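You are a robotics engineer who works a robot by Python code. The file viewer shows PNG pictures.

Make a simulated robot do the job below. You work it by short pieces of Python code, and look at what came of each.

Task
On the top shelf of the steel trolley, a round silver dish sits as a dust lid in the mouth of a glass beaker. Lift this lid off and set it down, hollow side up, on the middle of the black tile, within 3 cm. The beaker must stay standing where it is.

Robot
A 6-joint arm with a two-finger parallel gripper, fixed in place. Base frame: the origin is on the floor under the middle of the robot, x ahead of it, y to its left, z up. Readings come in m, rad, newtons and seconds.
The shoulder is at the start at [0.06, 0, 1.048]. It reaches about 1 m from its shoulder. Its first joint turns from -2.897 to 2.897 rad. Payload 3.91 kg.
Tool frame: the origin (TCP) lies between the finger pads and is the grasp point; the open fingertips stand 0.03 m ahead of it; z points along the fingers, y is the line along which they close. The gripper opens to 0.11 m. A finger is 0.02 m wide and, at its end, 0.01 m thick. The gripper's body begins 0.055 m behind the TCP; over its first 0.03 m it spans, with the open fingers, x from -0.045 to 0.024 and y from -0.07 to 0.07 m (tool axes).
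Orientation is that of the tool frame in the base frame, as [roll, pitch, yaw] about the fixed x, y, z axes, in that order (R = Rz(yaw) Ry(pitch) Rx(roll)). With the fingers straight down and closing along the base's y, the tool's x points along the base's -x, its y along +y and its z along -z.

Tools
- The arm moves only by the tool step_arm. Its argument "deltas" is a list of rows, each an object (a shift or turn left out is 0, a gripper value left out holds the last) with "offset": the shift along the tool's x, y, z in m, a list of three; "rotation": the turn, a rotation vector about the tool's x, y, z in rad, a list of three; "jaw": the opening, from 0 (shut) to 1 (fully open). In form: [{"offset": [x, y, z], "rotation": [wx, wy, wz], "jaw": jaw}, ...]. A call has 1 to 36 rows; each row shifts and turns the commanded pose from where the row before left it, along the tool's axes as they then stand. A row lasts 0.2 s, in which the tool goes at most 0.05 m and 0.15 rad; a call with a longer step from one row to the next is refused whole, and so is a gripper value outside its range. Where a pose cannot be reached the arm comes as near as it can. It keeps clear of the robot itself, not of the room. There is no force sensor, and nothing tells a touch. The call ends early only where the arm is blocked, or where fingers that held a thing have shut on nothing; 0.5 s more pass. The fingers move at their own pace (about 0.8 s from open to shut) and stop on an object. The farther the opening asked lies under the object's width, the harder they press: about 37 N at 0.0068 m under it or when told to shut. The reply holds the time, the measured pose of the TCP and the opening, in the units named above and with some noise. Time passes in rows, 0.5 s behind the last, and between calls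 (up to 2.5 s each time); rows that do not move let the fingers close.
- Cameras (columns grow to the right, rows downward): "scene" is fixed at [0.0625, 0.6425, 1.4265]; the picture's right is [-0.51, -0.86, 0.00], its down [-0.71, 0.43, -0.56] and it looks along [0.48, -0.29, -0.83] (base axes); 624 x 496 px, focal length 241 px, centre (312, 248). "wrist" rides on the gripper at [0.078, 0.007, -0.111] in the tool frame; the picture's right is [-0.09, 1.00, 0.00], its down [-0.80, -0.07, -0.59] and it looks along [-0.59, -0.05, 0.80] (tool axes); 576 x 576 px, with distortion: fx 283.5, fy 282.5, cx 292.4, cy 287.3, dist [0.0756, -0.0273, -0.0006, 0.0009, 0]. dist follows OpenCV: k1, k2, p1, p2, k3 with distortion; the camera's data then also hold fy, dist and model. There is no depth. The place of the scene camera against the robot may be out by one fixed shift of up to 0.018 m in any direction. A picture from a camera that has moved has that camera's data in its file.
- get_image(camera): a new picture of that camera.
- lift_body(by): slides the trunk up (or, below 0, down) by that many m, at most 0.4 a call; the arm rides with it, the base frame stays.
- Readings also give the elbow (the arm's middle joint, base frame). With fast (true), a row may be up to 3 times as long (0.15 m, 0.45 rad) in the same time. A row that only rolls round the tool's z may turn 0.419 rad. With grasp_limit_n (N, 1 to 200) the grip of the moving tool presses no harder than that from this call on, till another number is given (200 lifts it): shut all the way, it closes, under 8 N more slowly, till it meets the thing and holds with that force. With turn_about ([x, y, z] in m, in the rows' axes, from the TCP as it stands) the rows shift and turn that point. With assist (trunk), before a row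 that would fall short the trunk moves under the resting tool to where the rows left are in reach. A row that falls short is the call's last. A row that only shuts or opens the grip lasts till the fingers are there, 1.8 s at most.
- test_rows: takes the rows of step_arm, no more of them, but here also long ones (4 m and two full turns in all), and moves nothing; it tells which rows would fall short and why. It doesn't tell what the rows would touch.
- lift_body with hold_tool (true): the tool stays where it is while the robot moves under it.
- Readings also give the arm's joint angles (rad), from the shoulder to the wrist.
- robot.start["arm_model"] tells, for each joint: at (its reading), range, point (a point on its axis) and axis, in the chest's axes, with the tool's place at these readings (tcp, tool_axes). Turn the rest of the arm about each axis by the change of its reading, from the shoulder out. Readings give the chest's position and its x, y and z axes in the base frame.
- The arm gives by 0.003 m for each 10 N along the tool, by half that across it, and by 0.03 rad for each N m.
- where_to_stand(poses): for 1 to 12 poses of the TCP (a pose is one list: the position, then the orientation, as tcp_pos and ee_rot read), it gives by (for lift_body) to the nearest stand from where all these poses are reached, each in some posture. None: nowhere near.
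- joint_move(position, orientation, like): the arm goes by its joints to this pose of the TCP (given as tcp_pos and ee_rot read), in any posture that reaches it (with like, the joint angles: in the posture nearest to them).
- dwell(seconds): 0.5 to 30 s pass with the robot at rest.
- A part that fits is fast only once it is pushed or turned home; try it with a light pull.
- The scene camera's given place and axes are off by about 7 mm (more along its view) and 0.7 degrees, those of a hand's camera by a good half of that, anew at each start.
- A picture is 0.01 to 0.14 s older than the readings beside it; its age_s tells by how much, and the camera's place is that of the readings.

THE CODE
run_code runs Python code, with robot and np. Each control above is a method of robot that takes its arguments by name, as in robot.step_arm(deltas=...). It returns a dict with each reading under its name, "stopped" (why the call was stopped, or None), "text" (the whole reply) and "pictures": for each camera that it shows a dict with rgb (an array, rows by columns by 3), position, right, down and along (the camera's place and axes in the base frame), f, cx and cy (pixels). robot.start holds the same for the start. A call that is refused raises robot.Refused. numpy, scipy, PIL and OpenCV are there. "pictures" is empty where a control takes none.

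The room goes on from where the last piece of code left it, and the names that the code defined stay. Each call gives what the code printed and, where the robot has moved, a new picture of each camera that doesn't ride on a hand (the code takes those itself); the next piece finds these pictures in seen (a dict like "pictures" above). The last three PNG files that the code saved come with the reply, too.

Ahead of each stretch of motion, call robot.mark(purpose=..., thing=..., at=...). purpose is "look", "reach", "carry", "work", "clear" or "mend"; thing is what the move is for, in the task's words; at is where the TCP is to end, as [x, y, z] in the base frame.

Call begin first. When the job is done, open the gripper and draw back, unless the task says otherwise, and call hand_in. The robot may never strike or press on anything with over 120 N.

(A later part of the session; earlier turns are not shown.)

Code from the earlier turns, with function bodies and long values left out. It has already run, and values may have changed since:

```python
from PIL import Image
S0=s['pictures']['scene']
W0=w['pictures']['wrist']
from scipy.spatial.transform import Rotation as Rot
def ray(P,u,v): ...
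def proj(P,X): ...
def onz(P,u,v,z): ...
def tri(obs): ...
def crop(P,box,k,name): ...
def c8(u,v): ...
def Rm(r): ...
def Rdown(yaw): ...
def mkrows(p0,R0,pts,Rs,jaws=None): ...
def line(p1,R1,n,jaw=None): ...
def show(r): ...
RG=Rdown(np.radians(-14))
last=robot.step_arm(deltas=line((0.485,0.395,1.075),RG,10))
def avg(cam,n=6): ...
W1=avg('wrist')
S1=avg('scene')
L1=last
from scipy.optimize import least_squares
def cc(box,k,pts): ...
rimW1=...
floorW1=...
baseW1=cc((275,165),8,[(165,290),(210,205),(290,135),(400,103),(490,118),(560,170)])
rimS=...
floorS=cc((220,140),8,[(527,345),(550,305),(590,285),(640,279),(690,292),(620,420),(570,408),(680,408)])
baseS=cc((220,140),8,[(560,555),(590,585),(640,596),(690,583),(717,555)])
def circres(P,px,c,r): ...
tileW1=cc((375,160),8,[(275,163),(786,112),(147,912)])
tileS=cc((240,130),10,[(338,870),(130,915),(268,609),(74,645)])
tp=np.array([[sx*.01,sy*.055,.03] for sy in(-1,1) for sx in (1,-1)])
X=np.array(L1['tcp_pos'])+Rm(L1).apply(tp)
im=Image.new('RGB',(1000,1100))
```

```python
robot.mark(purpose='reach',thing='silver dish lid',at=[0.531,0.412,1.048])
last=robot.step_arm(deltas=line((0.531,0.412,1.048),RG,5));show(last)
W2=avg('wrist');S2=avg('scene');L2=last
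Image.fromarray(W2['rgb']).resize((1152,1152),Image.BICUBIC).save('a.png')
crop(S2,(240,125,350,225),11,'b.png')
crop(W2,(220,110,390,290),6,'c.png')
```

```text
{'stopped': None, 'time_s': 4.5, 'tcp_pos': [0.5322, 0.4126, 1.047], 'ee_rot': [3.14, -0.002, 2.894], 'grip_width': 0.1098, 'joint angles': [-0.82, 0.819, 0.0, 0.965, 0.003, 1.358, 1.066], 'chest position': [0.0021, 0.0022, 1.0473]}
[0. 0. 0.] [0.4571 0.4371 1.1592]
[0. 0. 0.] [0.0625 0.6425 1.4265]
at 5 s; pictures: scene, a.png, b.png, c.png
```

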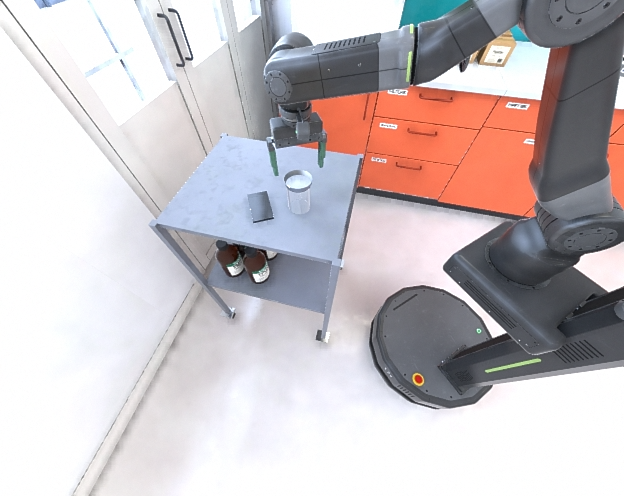

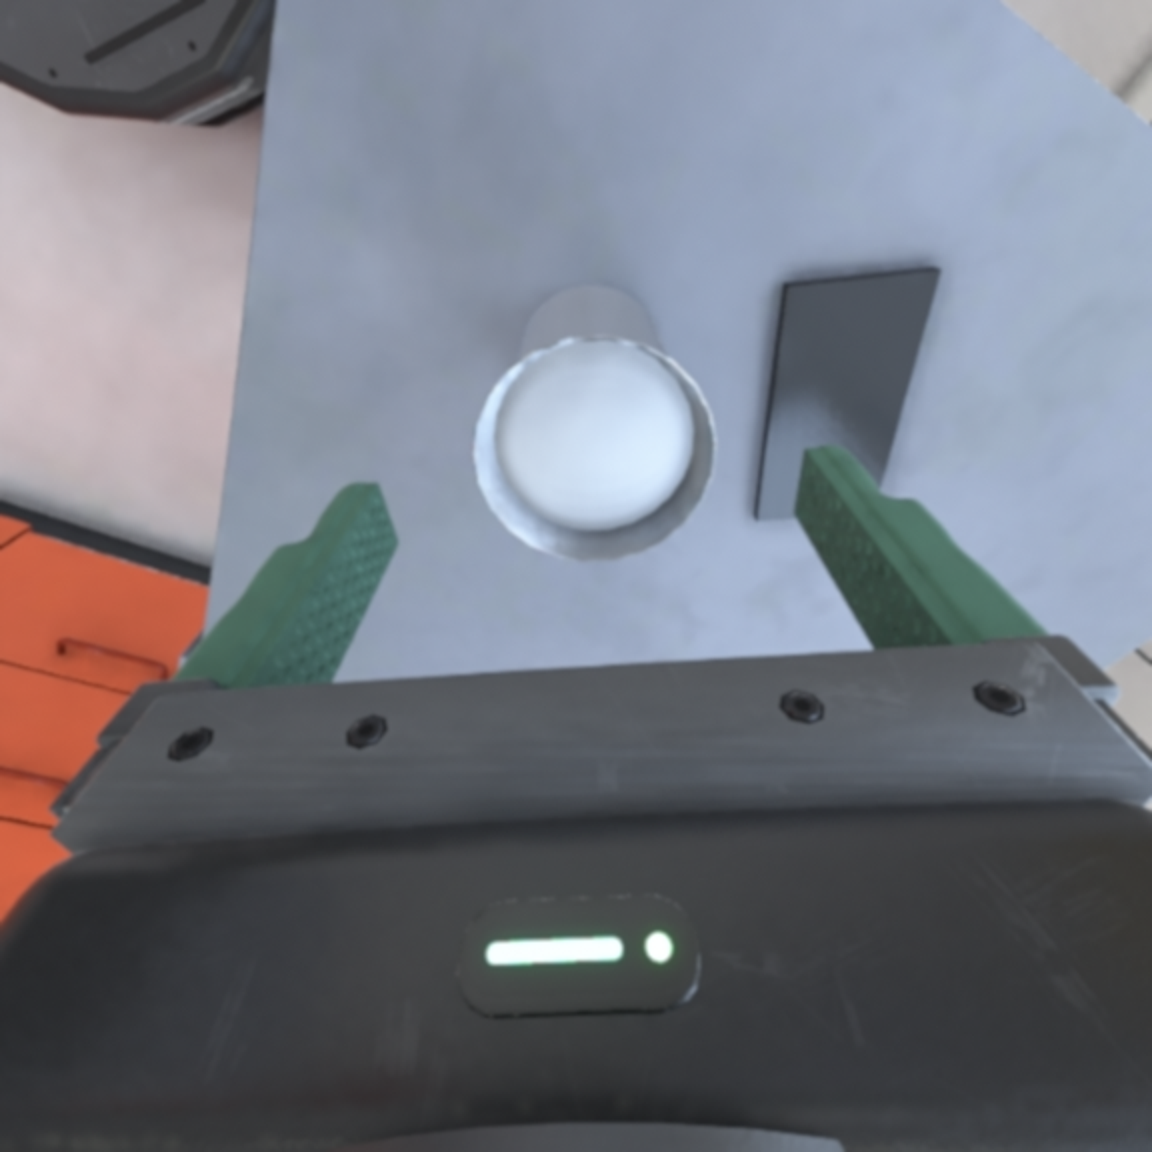

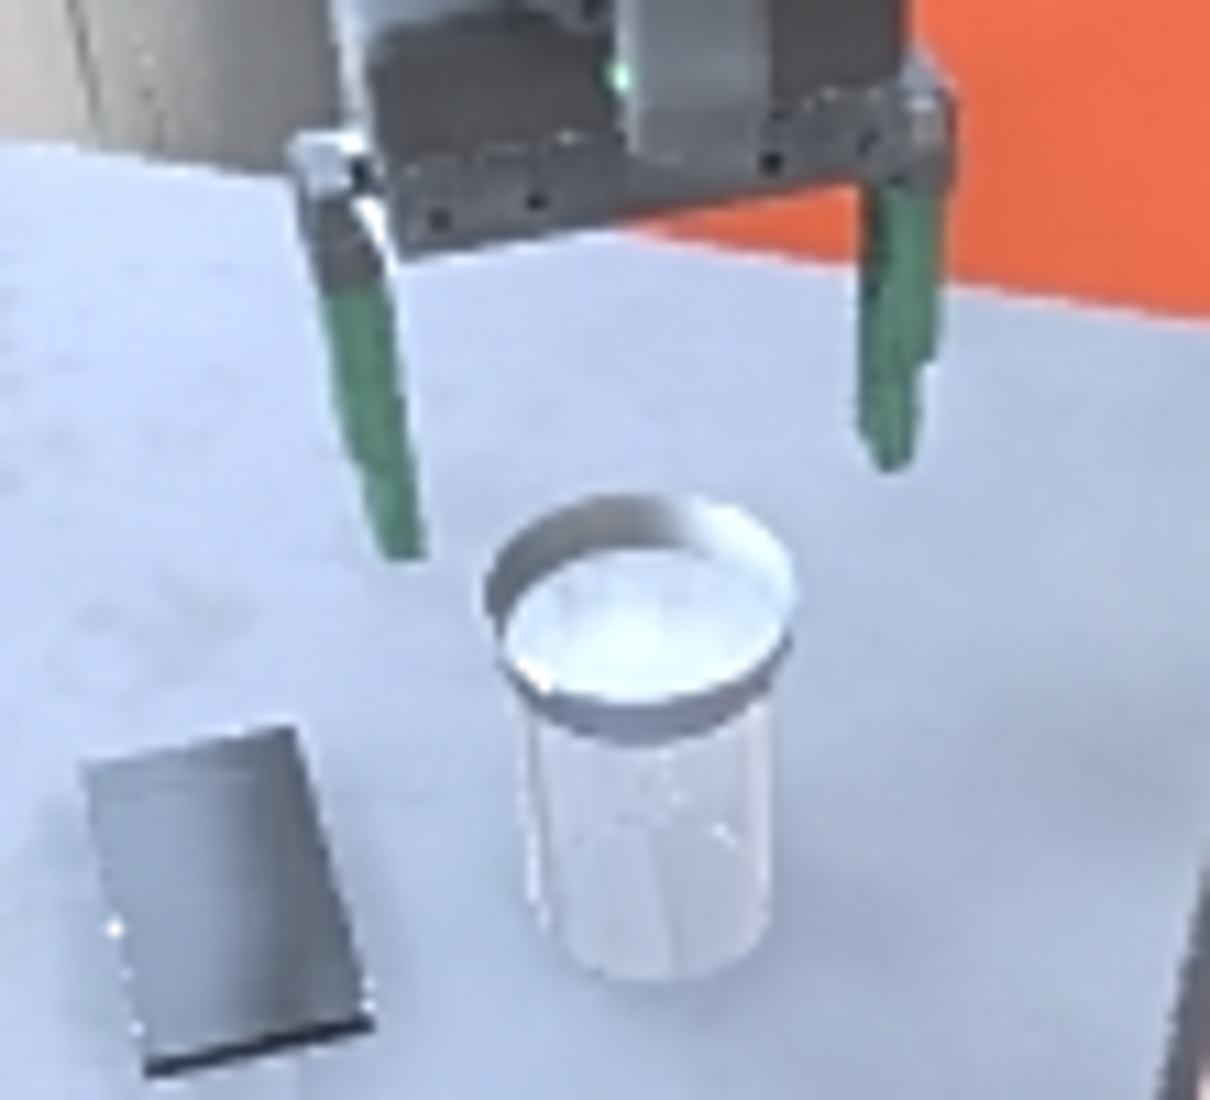

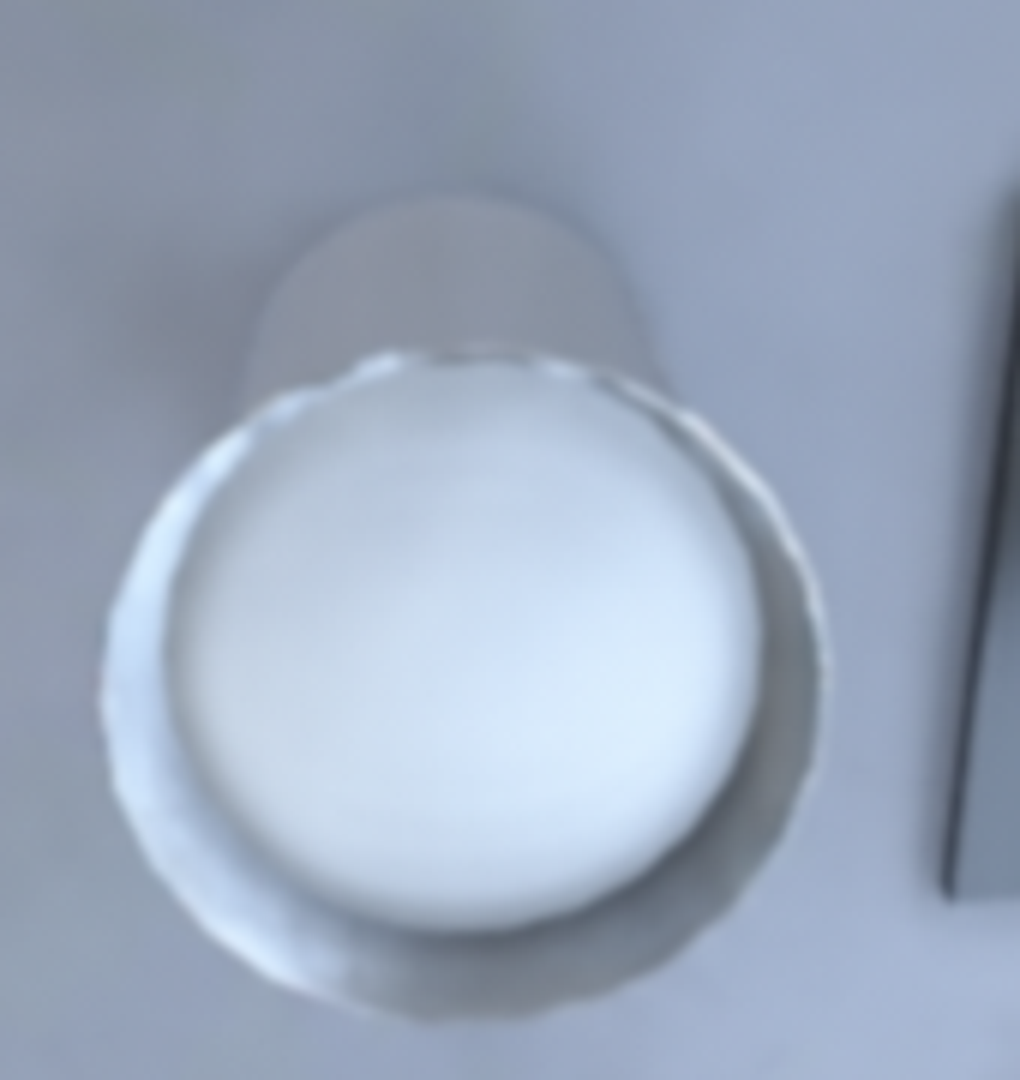

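```python
rimW2=cc((220,110),6,[(99,700),(115,600),(170,490),(260,408),(380,352),(480,342),(600,366),(700,418),(780,505),(825,620),(832,690),(812,790),(735,905),(640,985),(520,1022),(420,1022),(280,980),(170,892),(112,785)])
floorW2=cc((220,110),6,[(164,650),(185,550),(185,770),(260,865),(360,920),(460,935),(560,915),(660,855),(735,760),(762,640),(740,530),(680,440)])
baseW2=cc((220,110),6,[(265,310),(320,240),(390,200),(460,190),(540,210),(610,265)])
tileW2=cc((0,0),2,[(787,287),(940,270),(759,519)])
L0=robot.start
scrW=cc((0,0),2,[(190.5,743),(366,731),(802,706),(999,697.5)])
scrS1=cc((275,120),14,[(895,184),(764,210),(443,266),(311,287)])
scrS2=cc((240,125),11,[(868,143),(771,160),(536,201),(441,217)])
bS=cc((360,270),8,[(514,164),(285,247),(212,368),(203,529),(668,196)])
bW0=cc((110,20),5,[(179,422),(503,469),(654,373),(761,183)])
bW1=cc((0,0),5,[(273,273),(608,220),(724,36),(44,162)])
bW2=cc((0,0),2,[(53,73),(192,46)])
def adjS(P,x):
    Q=dict(P);R=Rot.from_rotvec(x[3:6]);Q['position']=P['position']+x[:3]
    for k in('right','down','along'):Q[k]=R.apply(P[k])
    return Q
def adjW(P,L,x):
    R=Rm(L);return adjS(P,np.r_[R.apply(x[:3]),R.apply(x[3:6])])
init=dict(s=np.zeros(6),w=np.zeros(6),e0=np.zeros(6),e1=np.zeros(6),e2=np.zeros(6),rim=[.531,.412,.99,.0385],fl=[.975,.034],ba=[.884,.0305],
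 tile=[.585,.515,.892,np.radians(-14.5),.055,.03],scr=[.024,-.06,.045,.025],b=np.array([onz(S0,*p,.25)[:2] for p in bS]).ravel(),bz=[.25],post=[.305,.4225,.882],tip=[.057,.03])
keys=list(init);sz=np.cumsum([0]+[len(init[k]) for k in keys])
def un(x): return {k:x[sz[i]:sz[i+1]] for i,k in enumerate(keys)}
def res(x,det=False):
    p=un(x);S=adjS(S0,p['s']);A=[adjS(adjW(W,L,p['w']),p[e]) for W,L,e in((W0,L0,'e0'),(W1,L1,'e1'),(W2,L2,'e2'))]
    r={}
    r['ps']=p['s']/np.r_[[.009]*3,[.01]*3];r['pw']=p['w']/np.r_[[.003]*3,[.006]*3]
    r['pe']=np.concatenate([p[e]/np.r_[[.0004]*3,[.001]*3] for e in('e0','e1','e2')])
    c=p['rim']
    r['rim']=np.concatenate([circres(P,a,c[:3],c[3])/.8 for P,a in((S,rimS),(A[1],rimW1),(A[2],rimW2))])
    r['fl']=np.concatenate([circres(P,a,np.r_[c[:2],p['fl'][0]],p['fl'][1])/1. for P,a in((S,floorS[:5]),(A[1],floorW1[:8]),(A[2],floorW2))])
    r['ba']=np.concatenate([circres(P,a,np.r_[c[:2],p['ba'][0]],p['ba'][1])/1.5 for P,a in((S,baseS),(A[1],baseW1),(A[2],baseW2))])
    t=p['tile'];T=t[:3]+Rot.from_euler('z',t[3]).apply([[-t[4],-t[5],0],[-t[4],t[5],0],[t[4],-t[5],0],[t[4],t[5],0]])
    r['tile']=np.r_[proj(S,T)-tileS,proj(A[1],T[:3])-tileW1,proj(A[2],T[:3])-tileW2].ravel()/.5
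    q=p['scr'];Q=np.array([[q[0],y,q[1]] for y in(-q[2],-q[3],q[3],q[2])])
    wp=lambda L,Q:np.array(L['tcp_pos'])+Rm(L).apply(Q)
    Wn=adjW(W2,L2,p['w'])
    r['scr']=np.r_[proj(S,wp(L1,Q))-scrS1,proj(S,wp(L2,Q))-scrS2,(proj(Wn,wp(L2,Q))-scrW)/3].ravel()/.4
    g,tz=p['tip'];F=np.array([[sx*.01,sy*g,tz] for sy in(-1,1) for sx in(1,-1)])
    r['tipW']=(proj(Wn,wp(L2,F))-cc((0,0),2,[(377,484),(398,542),(806,450),(795,513)])).ravel()/1.5
    F2=np.array([[.01,sy*(g+.004),tz] for sy in(-1,1)])
    r['tipS']=np.r_[proj(S,wp(L1,F2))-cc((275,120),14,[(885,640),(222,768)]),proj(S,wp(L2,F2))-cc((240,125),11,[(892,473),(405,562)])].ravel()/.7
    r['tipp']=np.array([(g-.055)/.002,(tz-.03)/.001])
    B=np.c_[p['b'].reshape(-1,2),np.full(5,p['bz'][0])]
    r['b']=np.r_[proj(S,B)-bS,proj(A[0],B[:4])-bW0,proj(A[1],B[[0,1,2,4]])-bW1,proj(A[2],B[:2])-bW2].ravel()/.6
    r['post']=np.r_[proj(S,p['post'])-cc((130,110),4,[(826,609)]),proj(A[0],p['post'])-cc((220,90),4,[(838,515)])].ravel()/1.
    return r if det else np.concatenate(list(r.values()))
f=least_squares(res,np.concatenate([init[k] for k in keys]),x_scale=.001)
BA=un(f.x);sd=un(np.sqrt(np.diag(np.linalg.inv(f.jac.T@f.jac))))
for k in keys: print(k,BA[k].round(4),sd[k].round(4))
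print({k:round(float(np.sqrt(np.mean(v**2))),2) for k,v in res(f.x,True).items()})
```

```text
s [-0.0025  0.0122  0.0067 -0.0013  0.0052 -0.0001] [0.0034 0.0031 0.0031 0.0031 0.004  0.0044]
w [-0.0016 -0.0004  0.002  -0.0025 -0.004  -0.0018] [0.001  0.0003 0.0016 0.0022 0.0039 0.0028]
e0 [ 0.0001 -0.0001  0.     -0.0004 -0.0004  0.0001] [0.0004 0.0004 0.0004 0.0009 0.001  0.001 ]
e1 [-0.0002  0.0002  0.      0.0006  0.0005 -0.0001] [0.0003 0.0003 0.0003 0.0008 0.0008 0.0009]
e2 [ 0.0001 -0.0002 -0.0001  0.0001 -0.0002 -0.0002] [0.0004 0.0003 0.0003 0.0008 0.0009 0.0009]
rim [0.5386 0.4123 0.981  0.0405] [0.0012 0.0006 0.002  0.0003]
fl [0.9668 0.0354] [0.0022 0.0004]
ba [0.8715 0.0347] [0.0043 0.0009]
tile [ 0.5994  0.52    0.8785 -0.2491  0.0588  0.0315] [0.0017 0.0011 0.0025 0.0044 0.0005 0.0003]
scr [ 0.025  -0.0668  0.0458  0.0252] [0.0011 0.0016 0.0005 0.0003]
b [ 0.2007 -0.1276  0.2345  0.0418  0.1979  0.1349  0.1262  0.2046  0.1319
 -0.1988] [0.0037 0.0031 0.0035 0.0025 0.0035 0.0023 0.0036 0.0024 0.004  0.0037]
bz [0.2475] [0.0049]
post [0.3097 0.427  0.8707] [0.0023 0.0018 0.0041]
tip [0.057  0.0299] [0.0006 0.001 ]
{'ps': 0.68, 'pw': 0.49, 'pe': 0.34, 'rim': 0.44, 'fl': 0.45, 'ba': 0.31, 'tile': 0.25, 'scr': 0.4, 'tipW': 0.45, 'tipS': 0.53, 'tipp': 0.73, 'b': 0.16, 'post': 0.18}
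at 5 s; pictures: none, as the robot has not moved
```

```python
G=[0.5386,0.4123,1.0005]
robot.mark(purpose='reach',thing='silver dish lid',at=G)
last=robot.step_arm(deltas=line(G,RG,5));show(last)
W3=avg('wrist');S3=avg('scene');L3=last
def circ(c,r,n=36):
    a=np.linspace(0,2*np.pi,n,endpoint=False);return np.c_[c[0]+r*np.cos(a),c[1]+r*np.sin(a),np.full(n,c[2])]
from PIL import ImageDraw
def over(P,box,k,name,Xs):
    im=crop(P,box,k,name);d=ImageDraw.Draw(im)
    for u,v in (proj(P,Xs)+.5-box[:2])*k: d.ellipse((u-2,v-2,u+2,v+2),fill='red')
    im.save(name)
over(adjW(W3,L3,BA['w']),(140,130,460,360),4,'a.png',np.r_[circ(BA['rim'],BA['rim'][3]),circ(np.r_[BA['rim'][:2],BA['fl'][0]],BA['fl'][1])])
crop(S3,(240,125,350,225),10,'b.png')
```

```text
{'stopped': None, 'time_s': 5.9, 'tcp_pos': [0.5391, 0.4121, 1.0007], 'ee_rot': [-3.141, 0.004, 2.895], 'grip_width': 0.1098, 'joint angles': [-0.815, 0.874, 0.0, 1.0, -0.005, 1.267, 1.063], 'chest position': [0.0022, 0.0023, 1.0473]}
[0.00000000e+00 5.55111512e-17 2.22044605e-16] [0.463  0.4383 1.1126]
[0. 0. 0.] [0.0625 0.6425 1.4265]
at 6 s; pictures: scene, a.png, b.png
```

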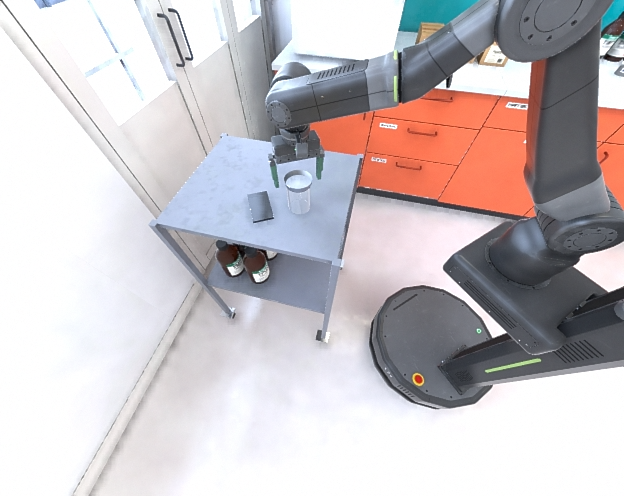

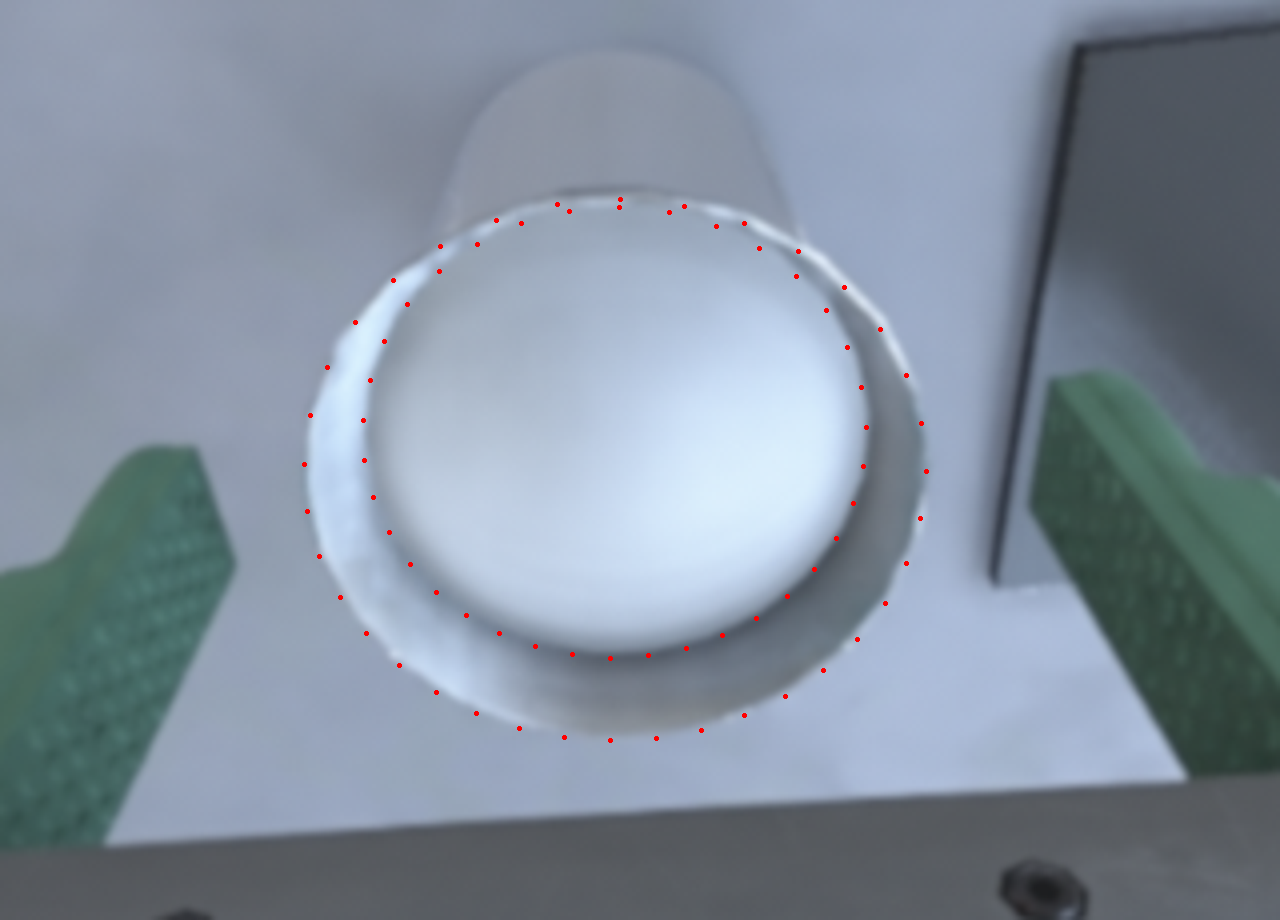

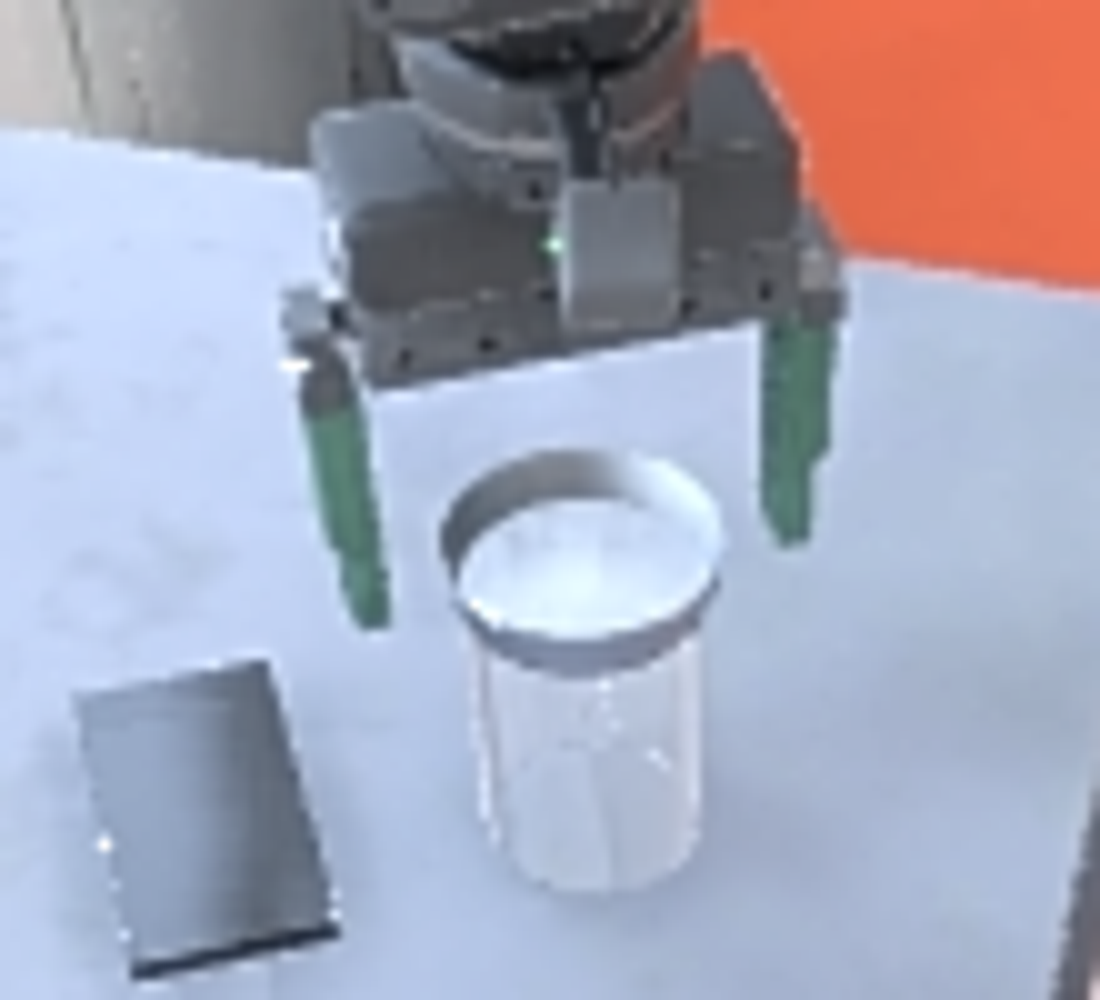

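```python
robot.mark(purpose='reach',thing='silver dish lid',at=G)
last=robot.step_arm(deltas=[{'jaw':0.0}],grasp_limit_n=6);show(last);print(last['text'])
W4=avg('wrist');S4=avg('scene');L4=last
over(adjW(W4,L4,BA['w']),(140,130,460,360),4,'a.png',np.r_[circ(BA['rim'],BA['rim'][3]),circ(np.r_[BA['rim'][:2],BA['fl'][0]],BA['fl'][1])])
crop(S4,(240,125,350,225),10,'b.png')
```

```text
{'stopped': None, 'time_s': 8.8, 'tcp_pos': [0.5385, 0.4124, 1.0025], 'ee_rot': [3.14, 0.0, 2.896], 'grip_width': 0.0784, 'joint angles': [-0.813, 0.871, 0.0, 1.002, -0.002, 1.264, 1.061], 'chest position': [0.0022, 0.0023, 1.0473]}
time_s: 8.8
tcp_pos: [0.5385, 0.4124, 1.0025]
ee_rot: [3.14, 0.0, 2.896]
grip_width: 0.0784
joint angles: [-0.813, 0.871, 0.0, 1.002, -0.002, 1.264, 1.061]
elbow: [0.268, 0.2139, 1.3638]
joints allow a turn about the tool's z of: [1.92, -4.014]
trunk travel left (down, up): [-0.463, 0.077]
chest position: [0.0022, 0.0023, 1.0473]
chest axes: [[1.0, 0.0, -0.0011], [0.0, 1.0, -0.0016], [0.0011, 0.0016, 1.0]]
[0. 0. 0.] [0.463  0.4375 1.1127]
[0. 0. 0.] [0.0625 0.6425 1.4265]
at 9 s; pictures: scene, a.png, b.png
```

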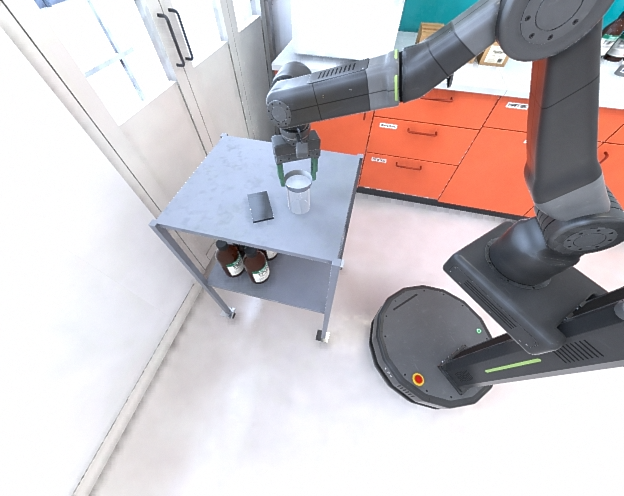

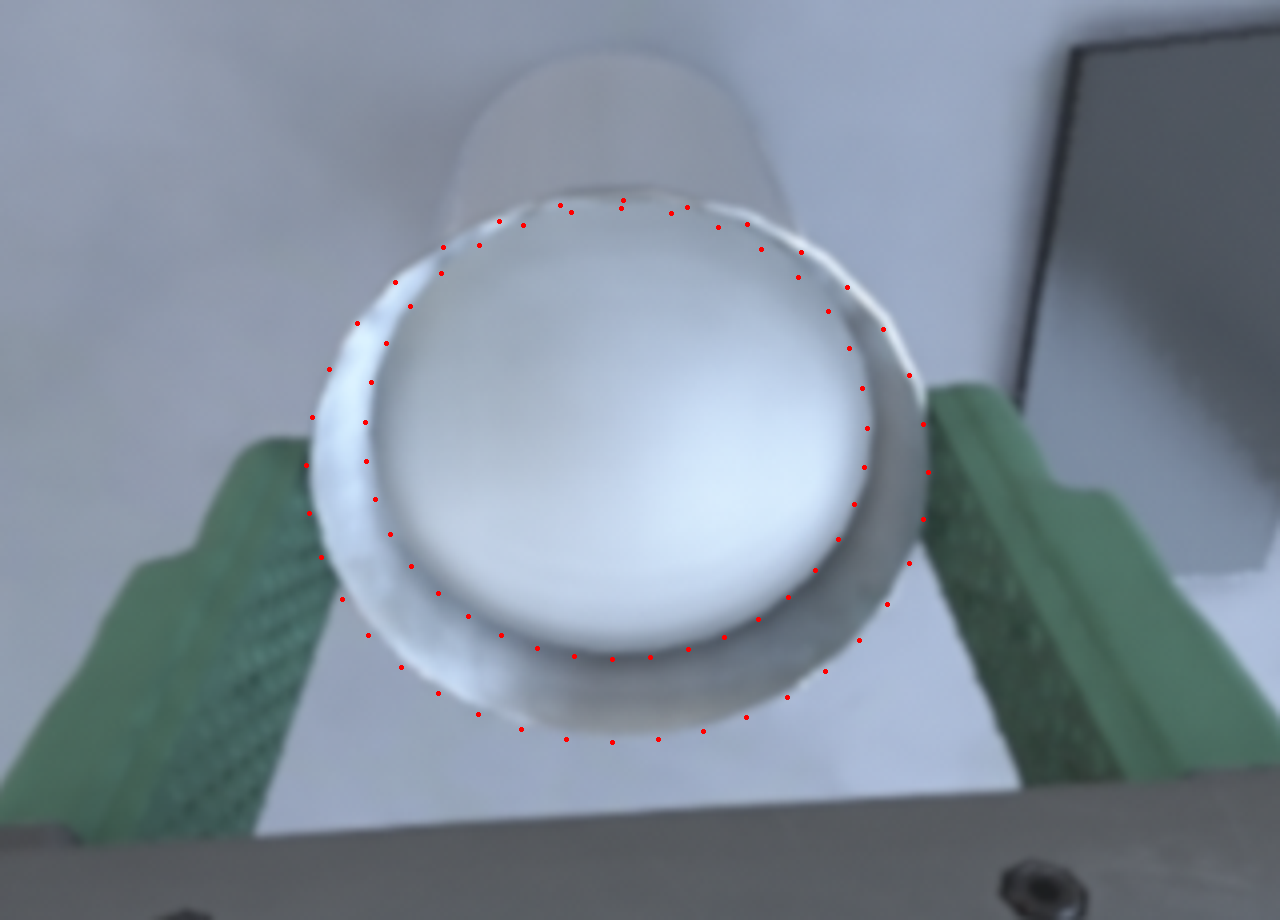

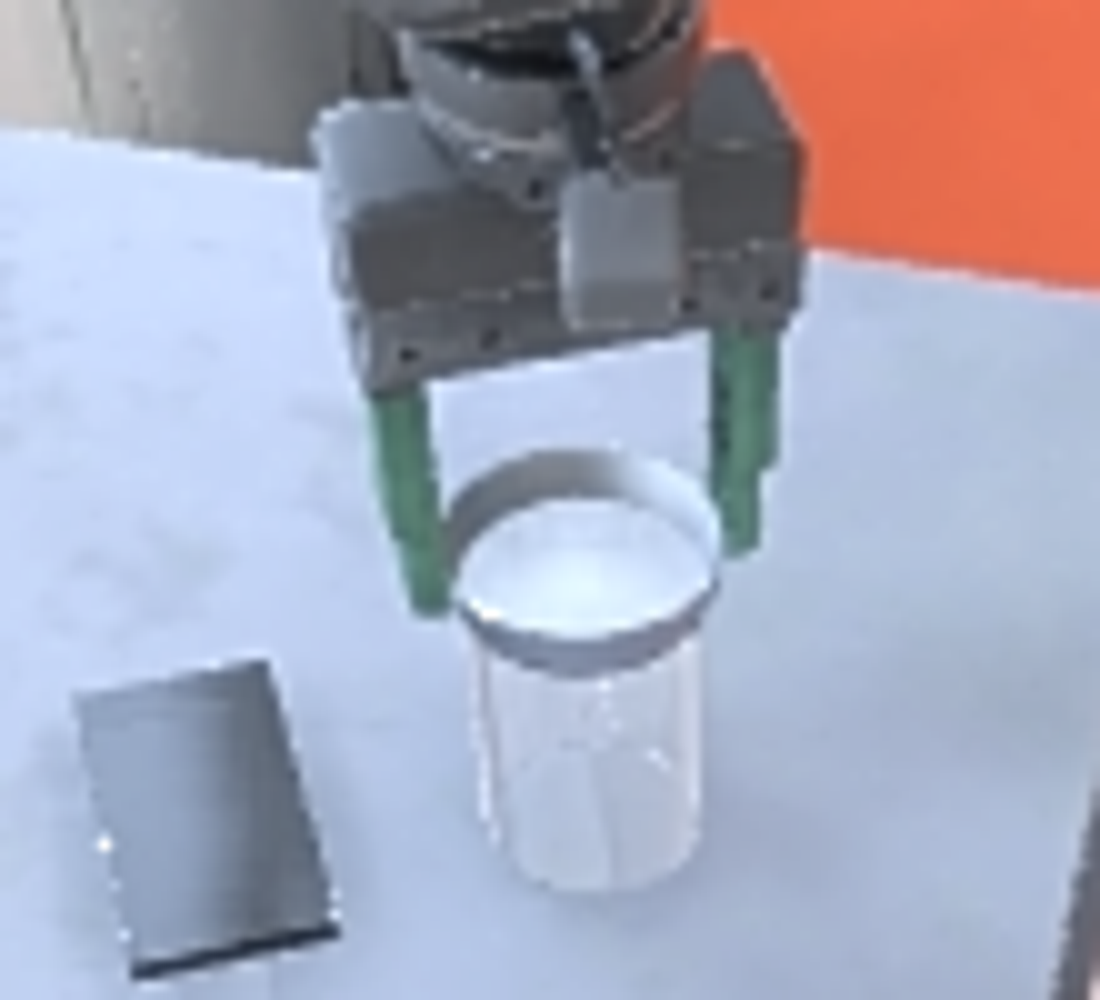

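```python
U=[0.5386,0.4123,1.04]
robot.mark(purpose='carry',thing='silver dish lid',at=U)
last=robot.step_arm(deltas=line(U,RG,5));show(last)
W5=avg('wrist');S5=avg('scene');L5=last
crop(W5,(140,100,500,360),3,'a.png')
crop(S5,(240,125,350,225),10,'b.png')
```

```text
{'stopped': None, 'time_s': 10.2, 'tcp_pos': [0.5386, 0.4126, 1.0404], 'ee_rot': [-3.138, 0.003, 2.9], 'grip_width': 0.0784, 'joint angles': [-0.815, 0.834, 0.0, 0.955, -0.002, 1.353, 1.058], 'chest position': [0.0021, 0.0022, 1.0473]}
[0.00000000e+00 5.55111512e-17 0.00000000e+00] [0.4614 0.4376 1.1516]
[0. 0. 0.] [0.0625 0.6425 1.4265]
at 10 s; pictures: scene, a.png, b.png
```

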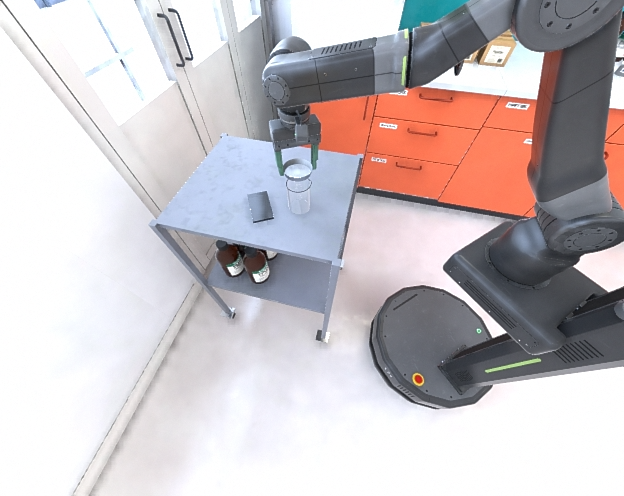

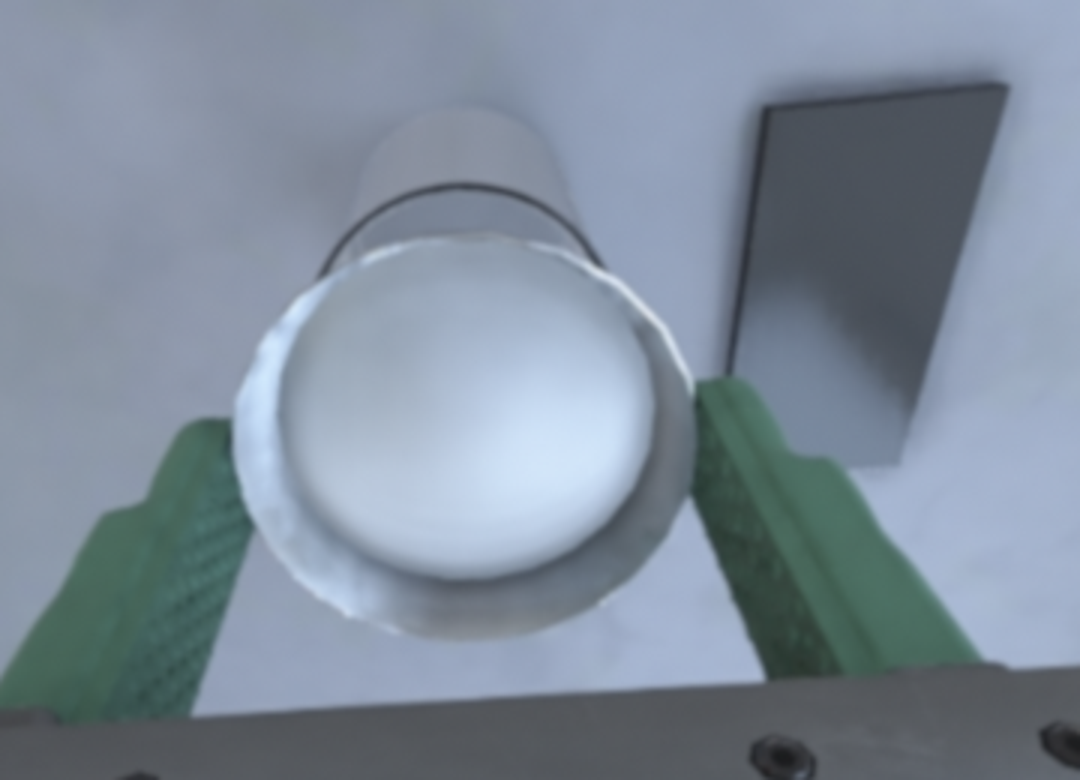

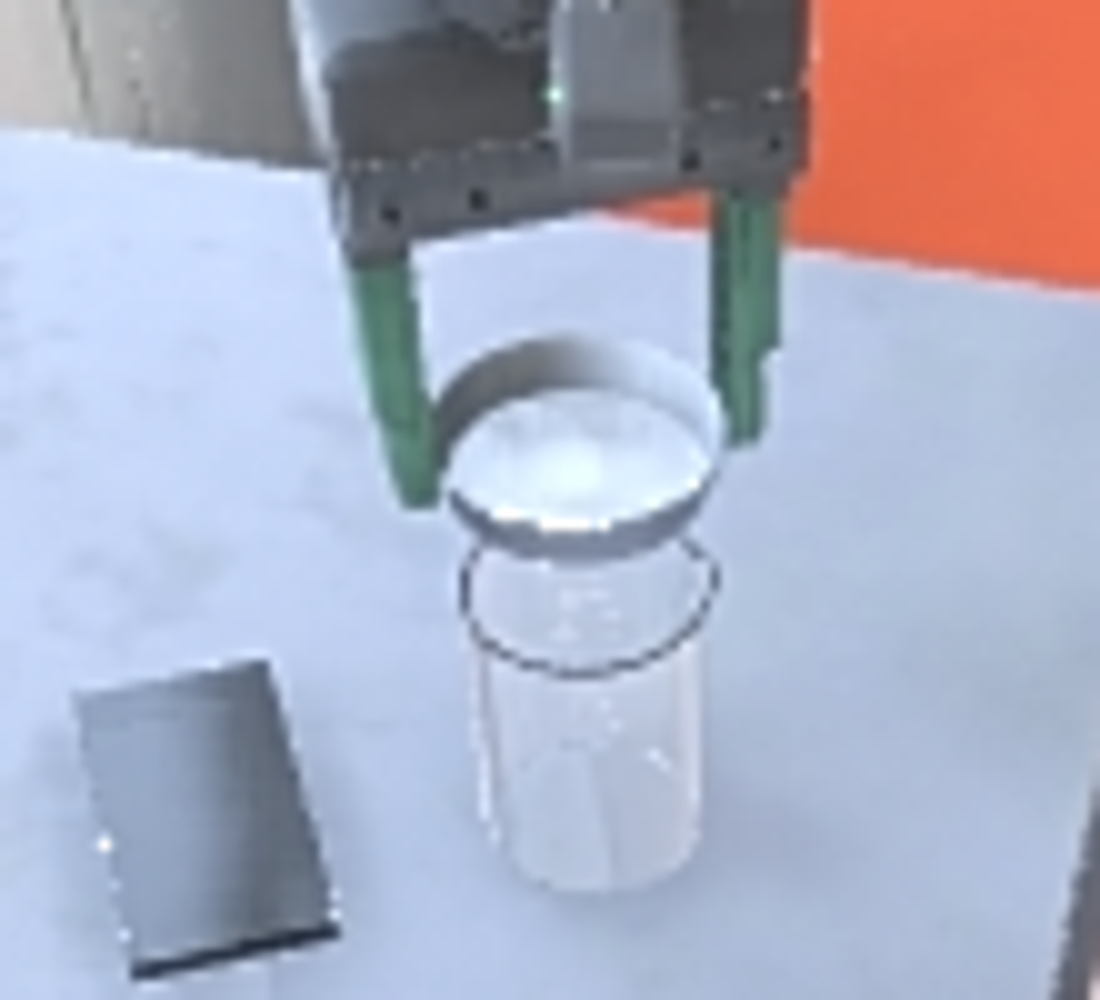

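```python
t=BA['tile'];T=t[:3]+Rot.from_euler('z',t[3]).apply([[-t[4],-t[5],0],[-t[4],t[5],0],[t[4],-t[5],0],[t[4],t[5],0]])
dz=1.0400-1.0010
c=BA['rim']
over(adjS(S5,BA['s']),(245,150,325,225),14,'a.png',np.r_[T,circ(c[:3]+[0,0,dz],c[3]),circ([c[0],c[1],BA['fl'][0]+dz],BA['fl'][1])])
over(adjW(W5,L5,BA['w']),(360,110,500,270),7,'b.png',T)
RP=Rdown(np.radians(12))
def ss(x): x=np.clip(x,0,1);return x*x*(3-2*x)
PL=np.array([0.5995,0.520,0.9145])
n=18;tt=np.arange(1,n+1)/n
p0=np.array(last['tcp_pos']);R0=Rm(last)
h=ss(tt/.55);v=ss((tt-.3)/.7);v=1-(1-v)**1.3
pts=[np.r_[p0[:2]+(PL[:2]-p0[:2])*a,p0[2]+(PL[2]-p0[2])*b] for a,b in zip(h,v)]
Rs=[R0*Rot.from_rotvec((R0.inv()*RP).as_rotvec()*a) for a in h]
rows=mkrows(p0,R0,pts,Rs)
for q in pts: print(round(np.linalg.norm(q[:2]-c[:2]),3),round(q[2]-.036,4))
print(robot.test_rows(deltas=rows)['text'])
```

```text
0.004 1.0044
0.013 1.0044
0.027 1.0044
0.044 1.0044
0.063 1.0044
0.081 1.0033
0.098 0.9972
0.112 0.9867
0.121 0.973
0.124 0.9573
0.124 0.9409
0.124 0.9249
0.124 0.9104
0.124 0.898
0.124 0.8886
0.124 0.8823
0.124 0.8792
0.124 0.8785
every row is in reach
at 10 s; pictures: scene, a.png, b.png
```

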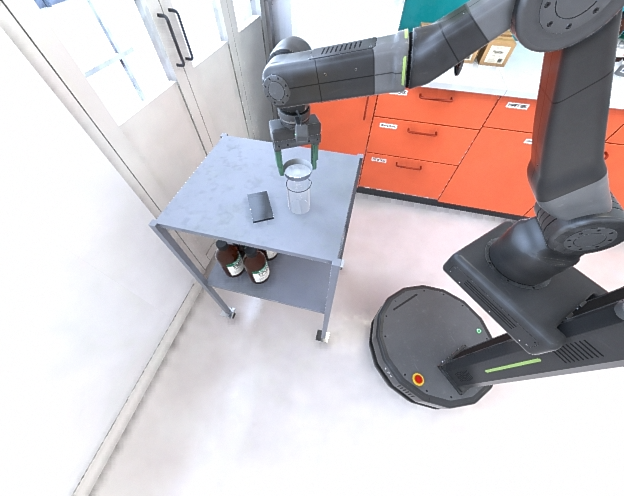

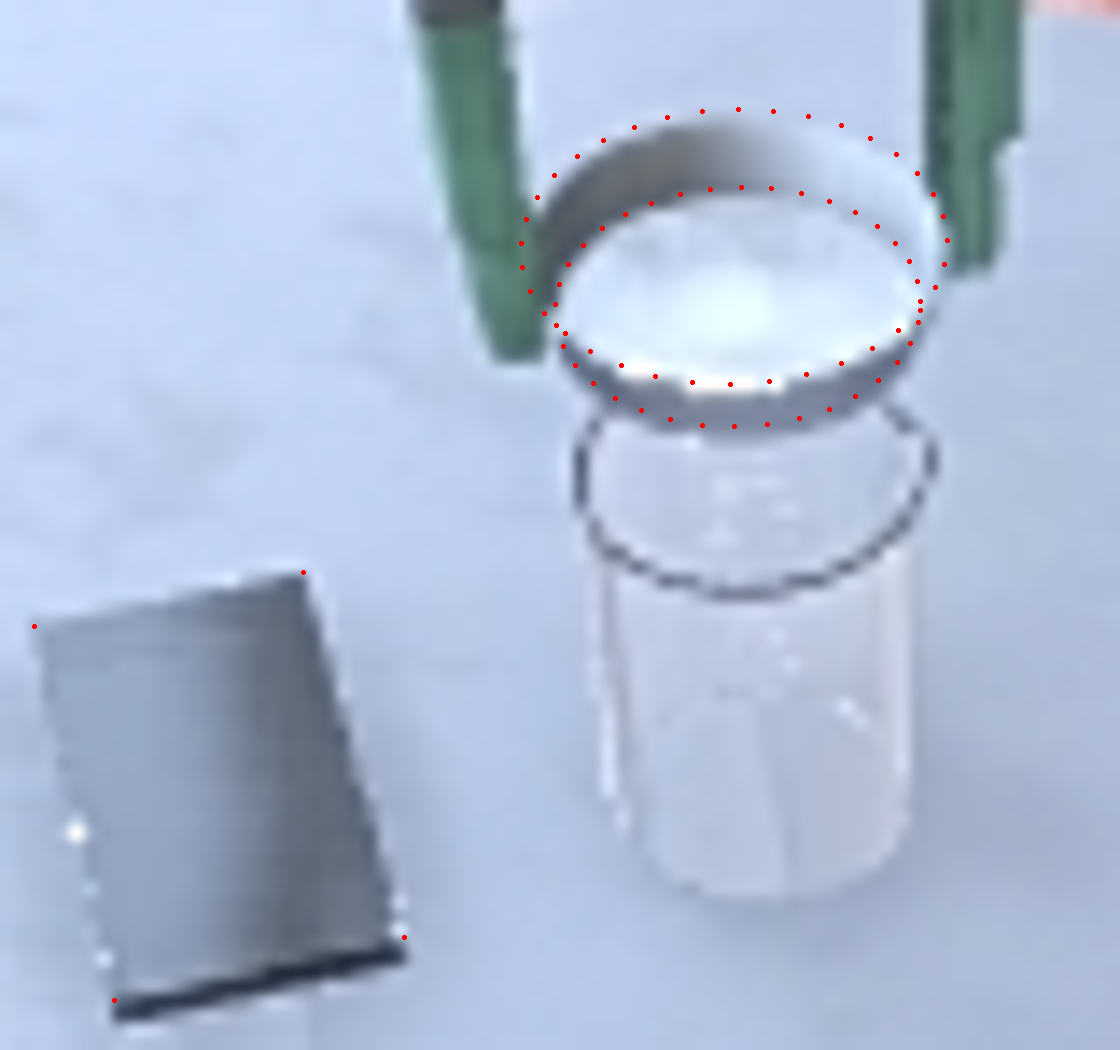

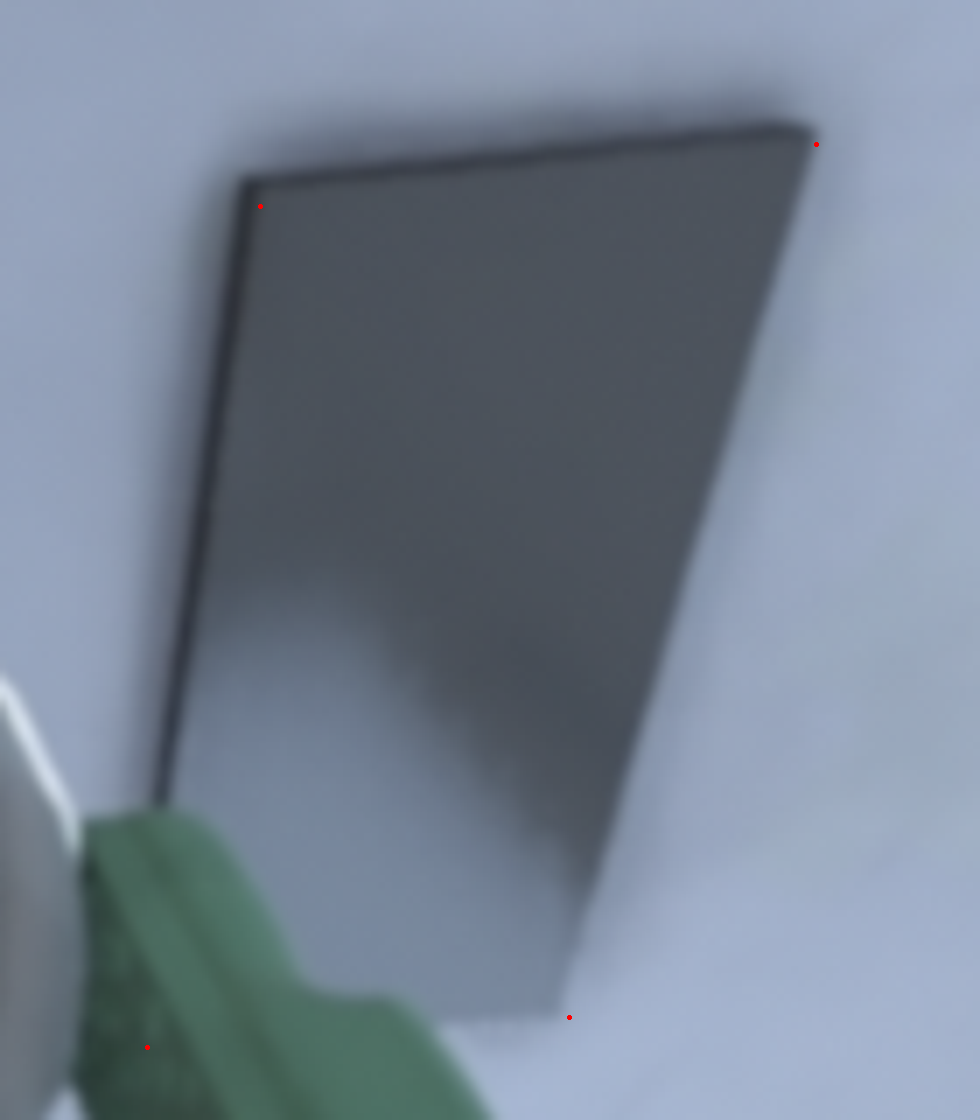

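```python
robot.mark(purpose='carry',thing='silver dish lid',at=PL.tolist())
last=robot.step_arm(deltas=rows);show(last)
W6=avg('wrist');S6=avg('scene');L6=last
over(adjS(S6,BA['s']),(225,150,325,235),11,'a.png',T)
over(adjW(W6,L6,BA['w']),(140,60,500,360),3,'b.png',T)
```

```text
{'stopped': None, 'time_s': 13.9, 'tcp_pos': [0.6002, 0.5198, 0.9131], 'ee_rot': [-3.14, -0.002, -2.938], 'grip_width': 0.0784, 'joint angles': [-0.853, 1.267, 0.0, 0.452, 0.0, 1.422, 0.649], 'chest position': [0.0015, 0.0009, 1.0488]}
[0.00000000e+00 1.11022302e-16 0.00000000e+00] [0.5207 0.5098 1.0254]
[0. 0. 0.] [0.0625 0.6425 1.4265]
at 14 s; pictures: scene, a.png, b.png
```

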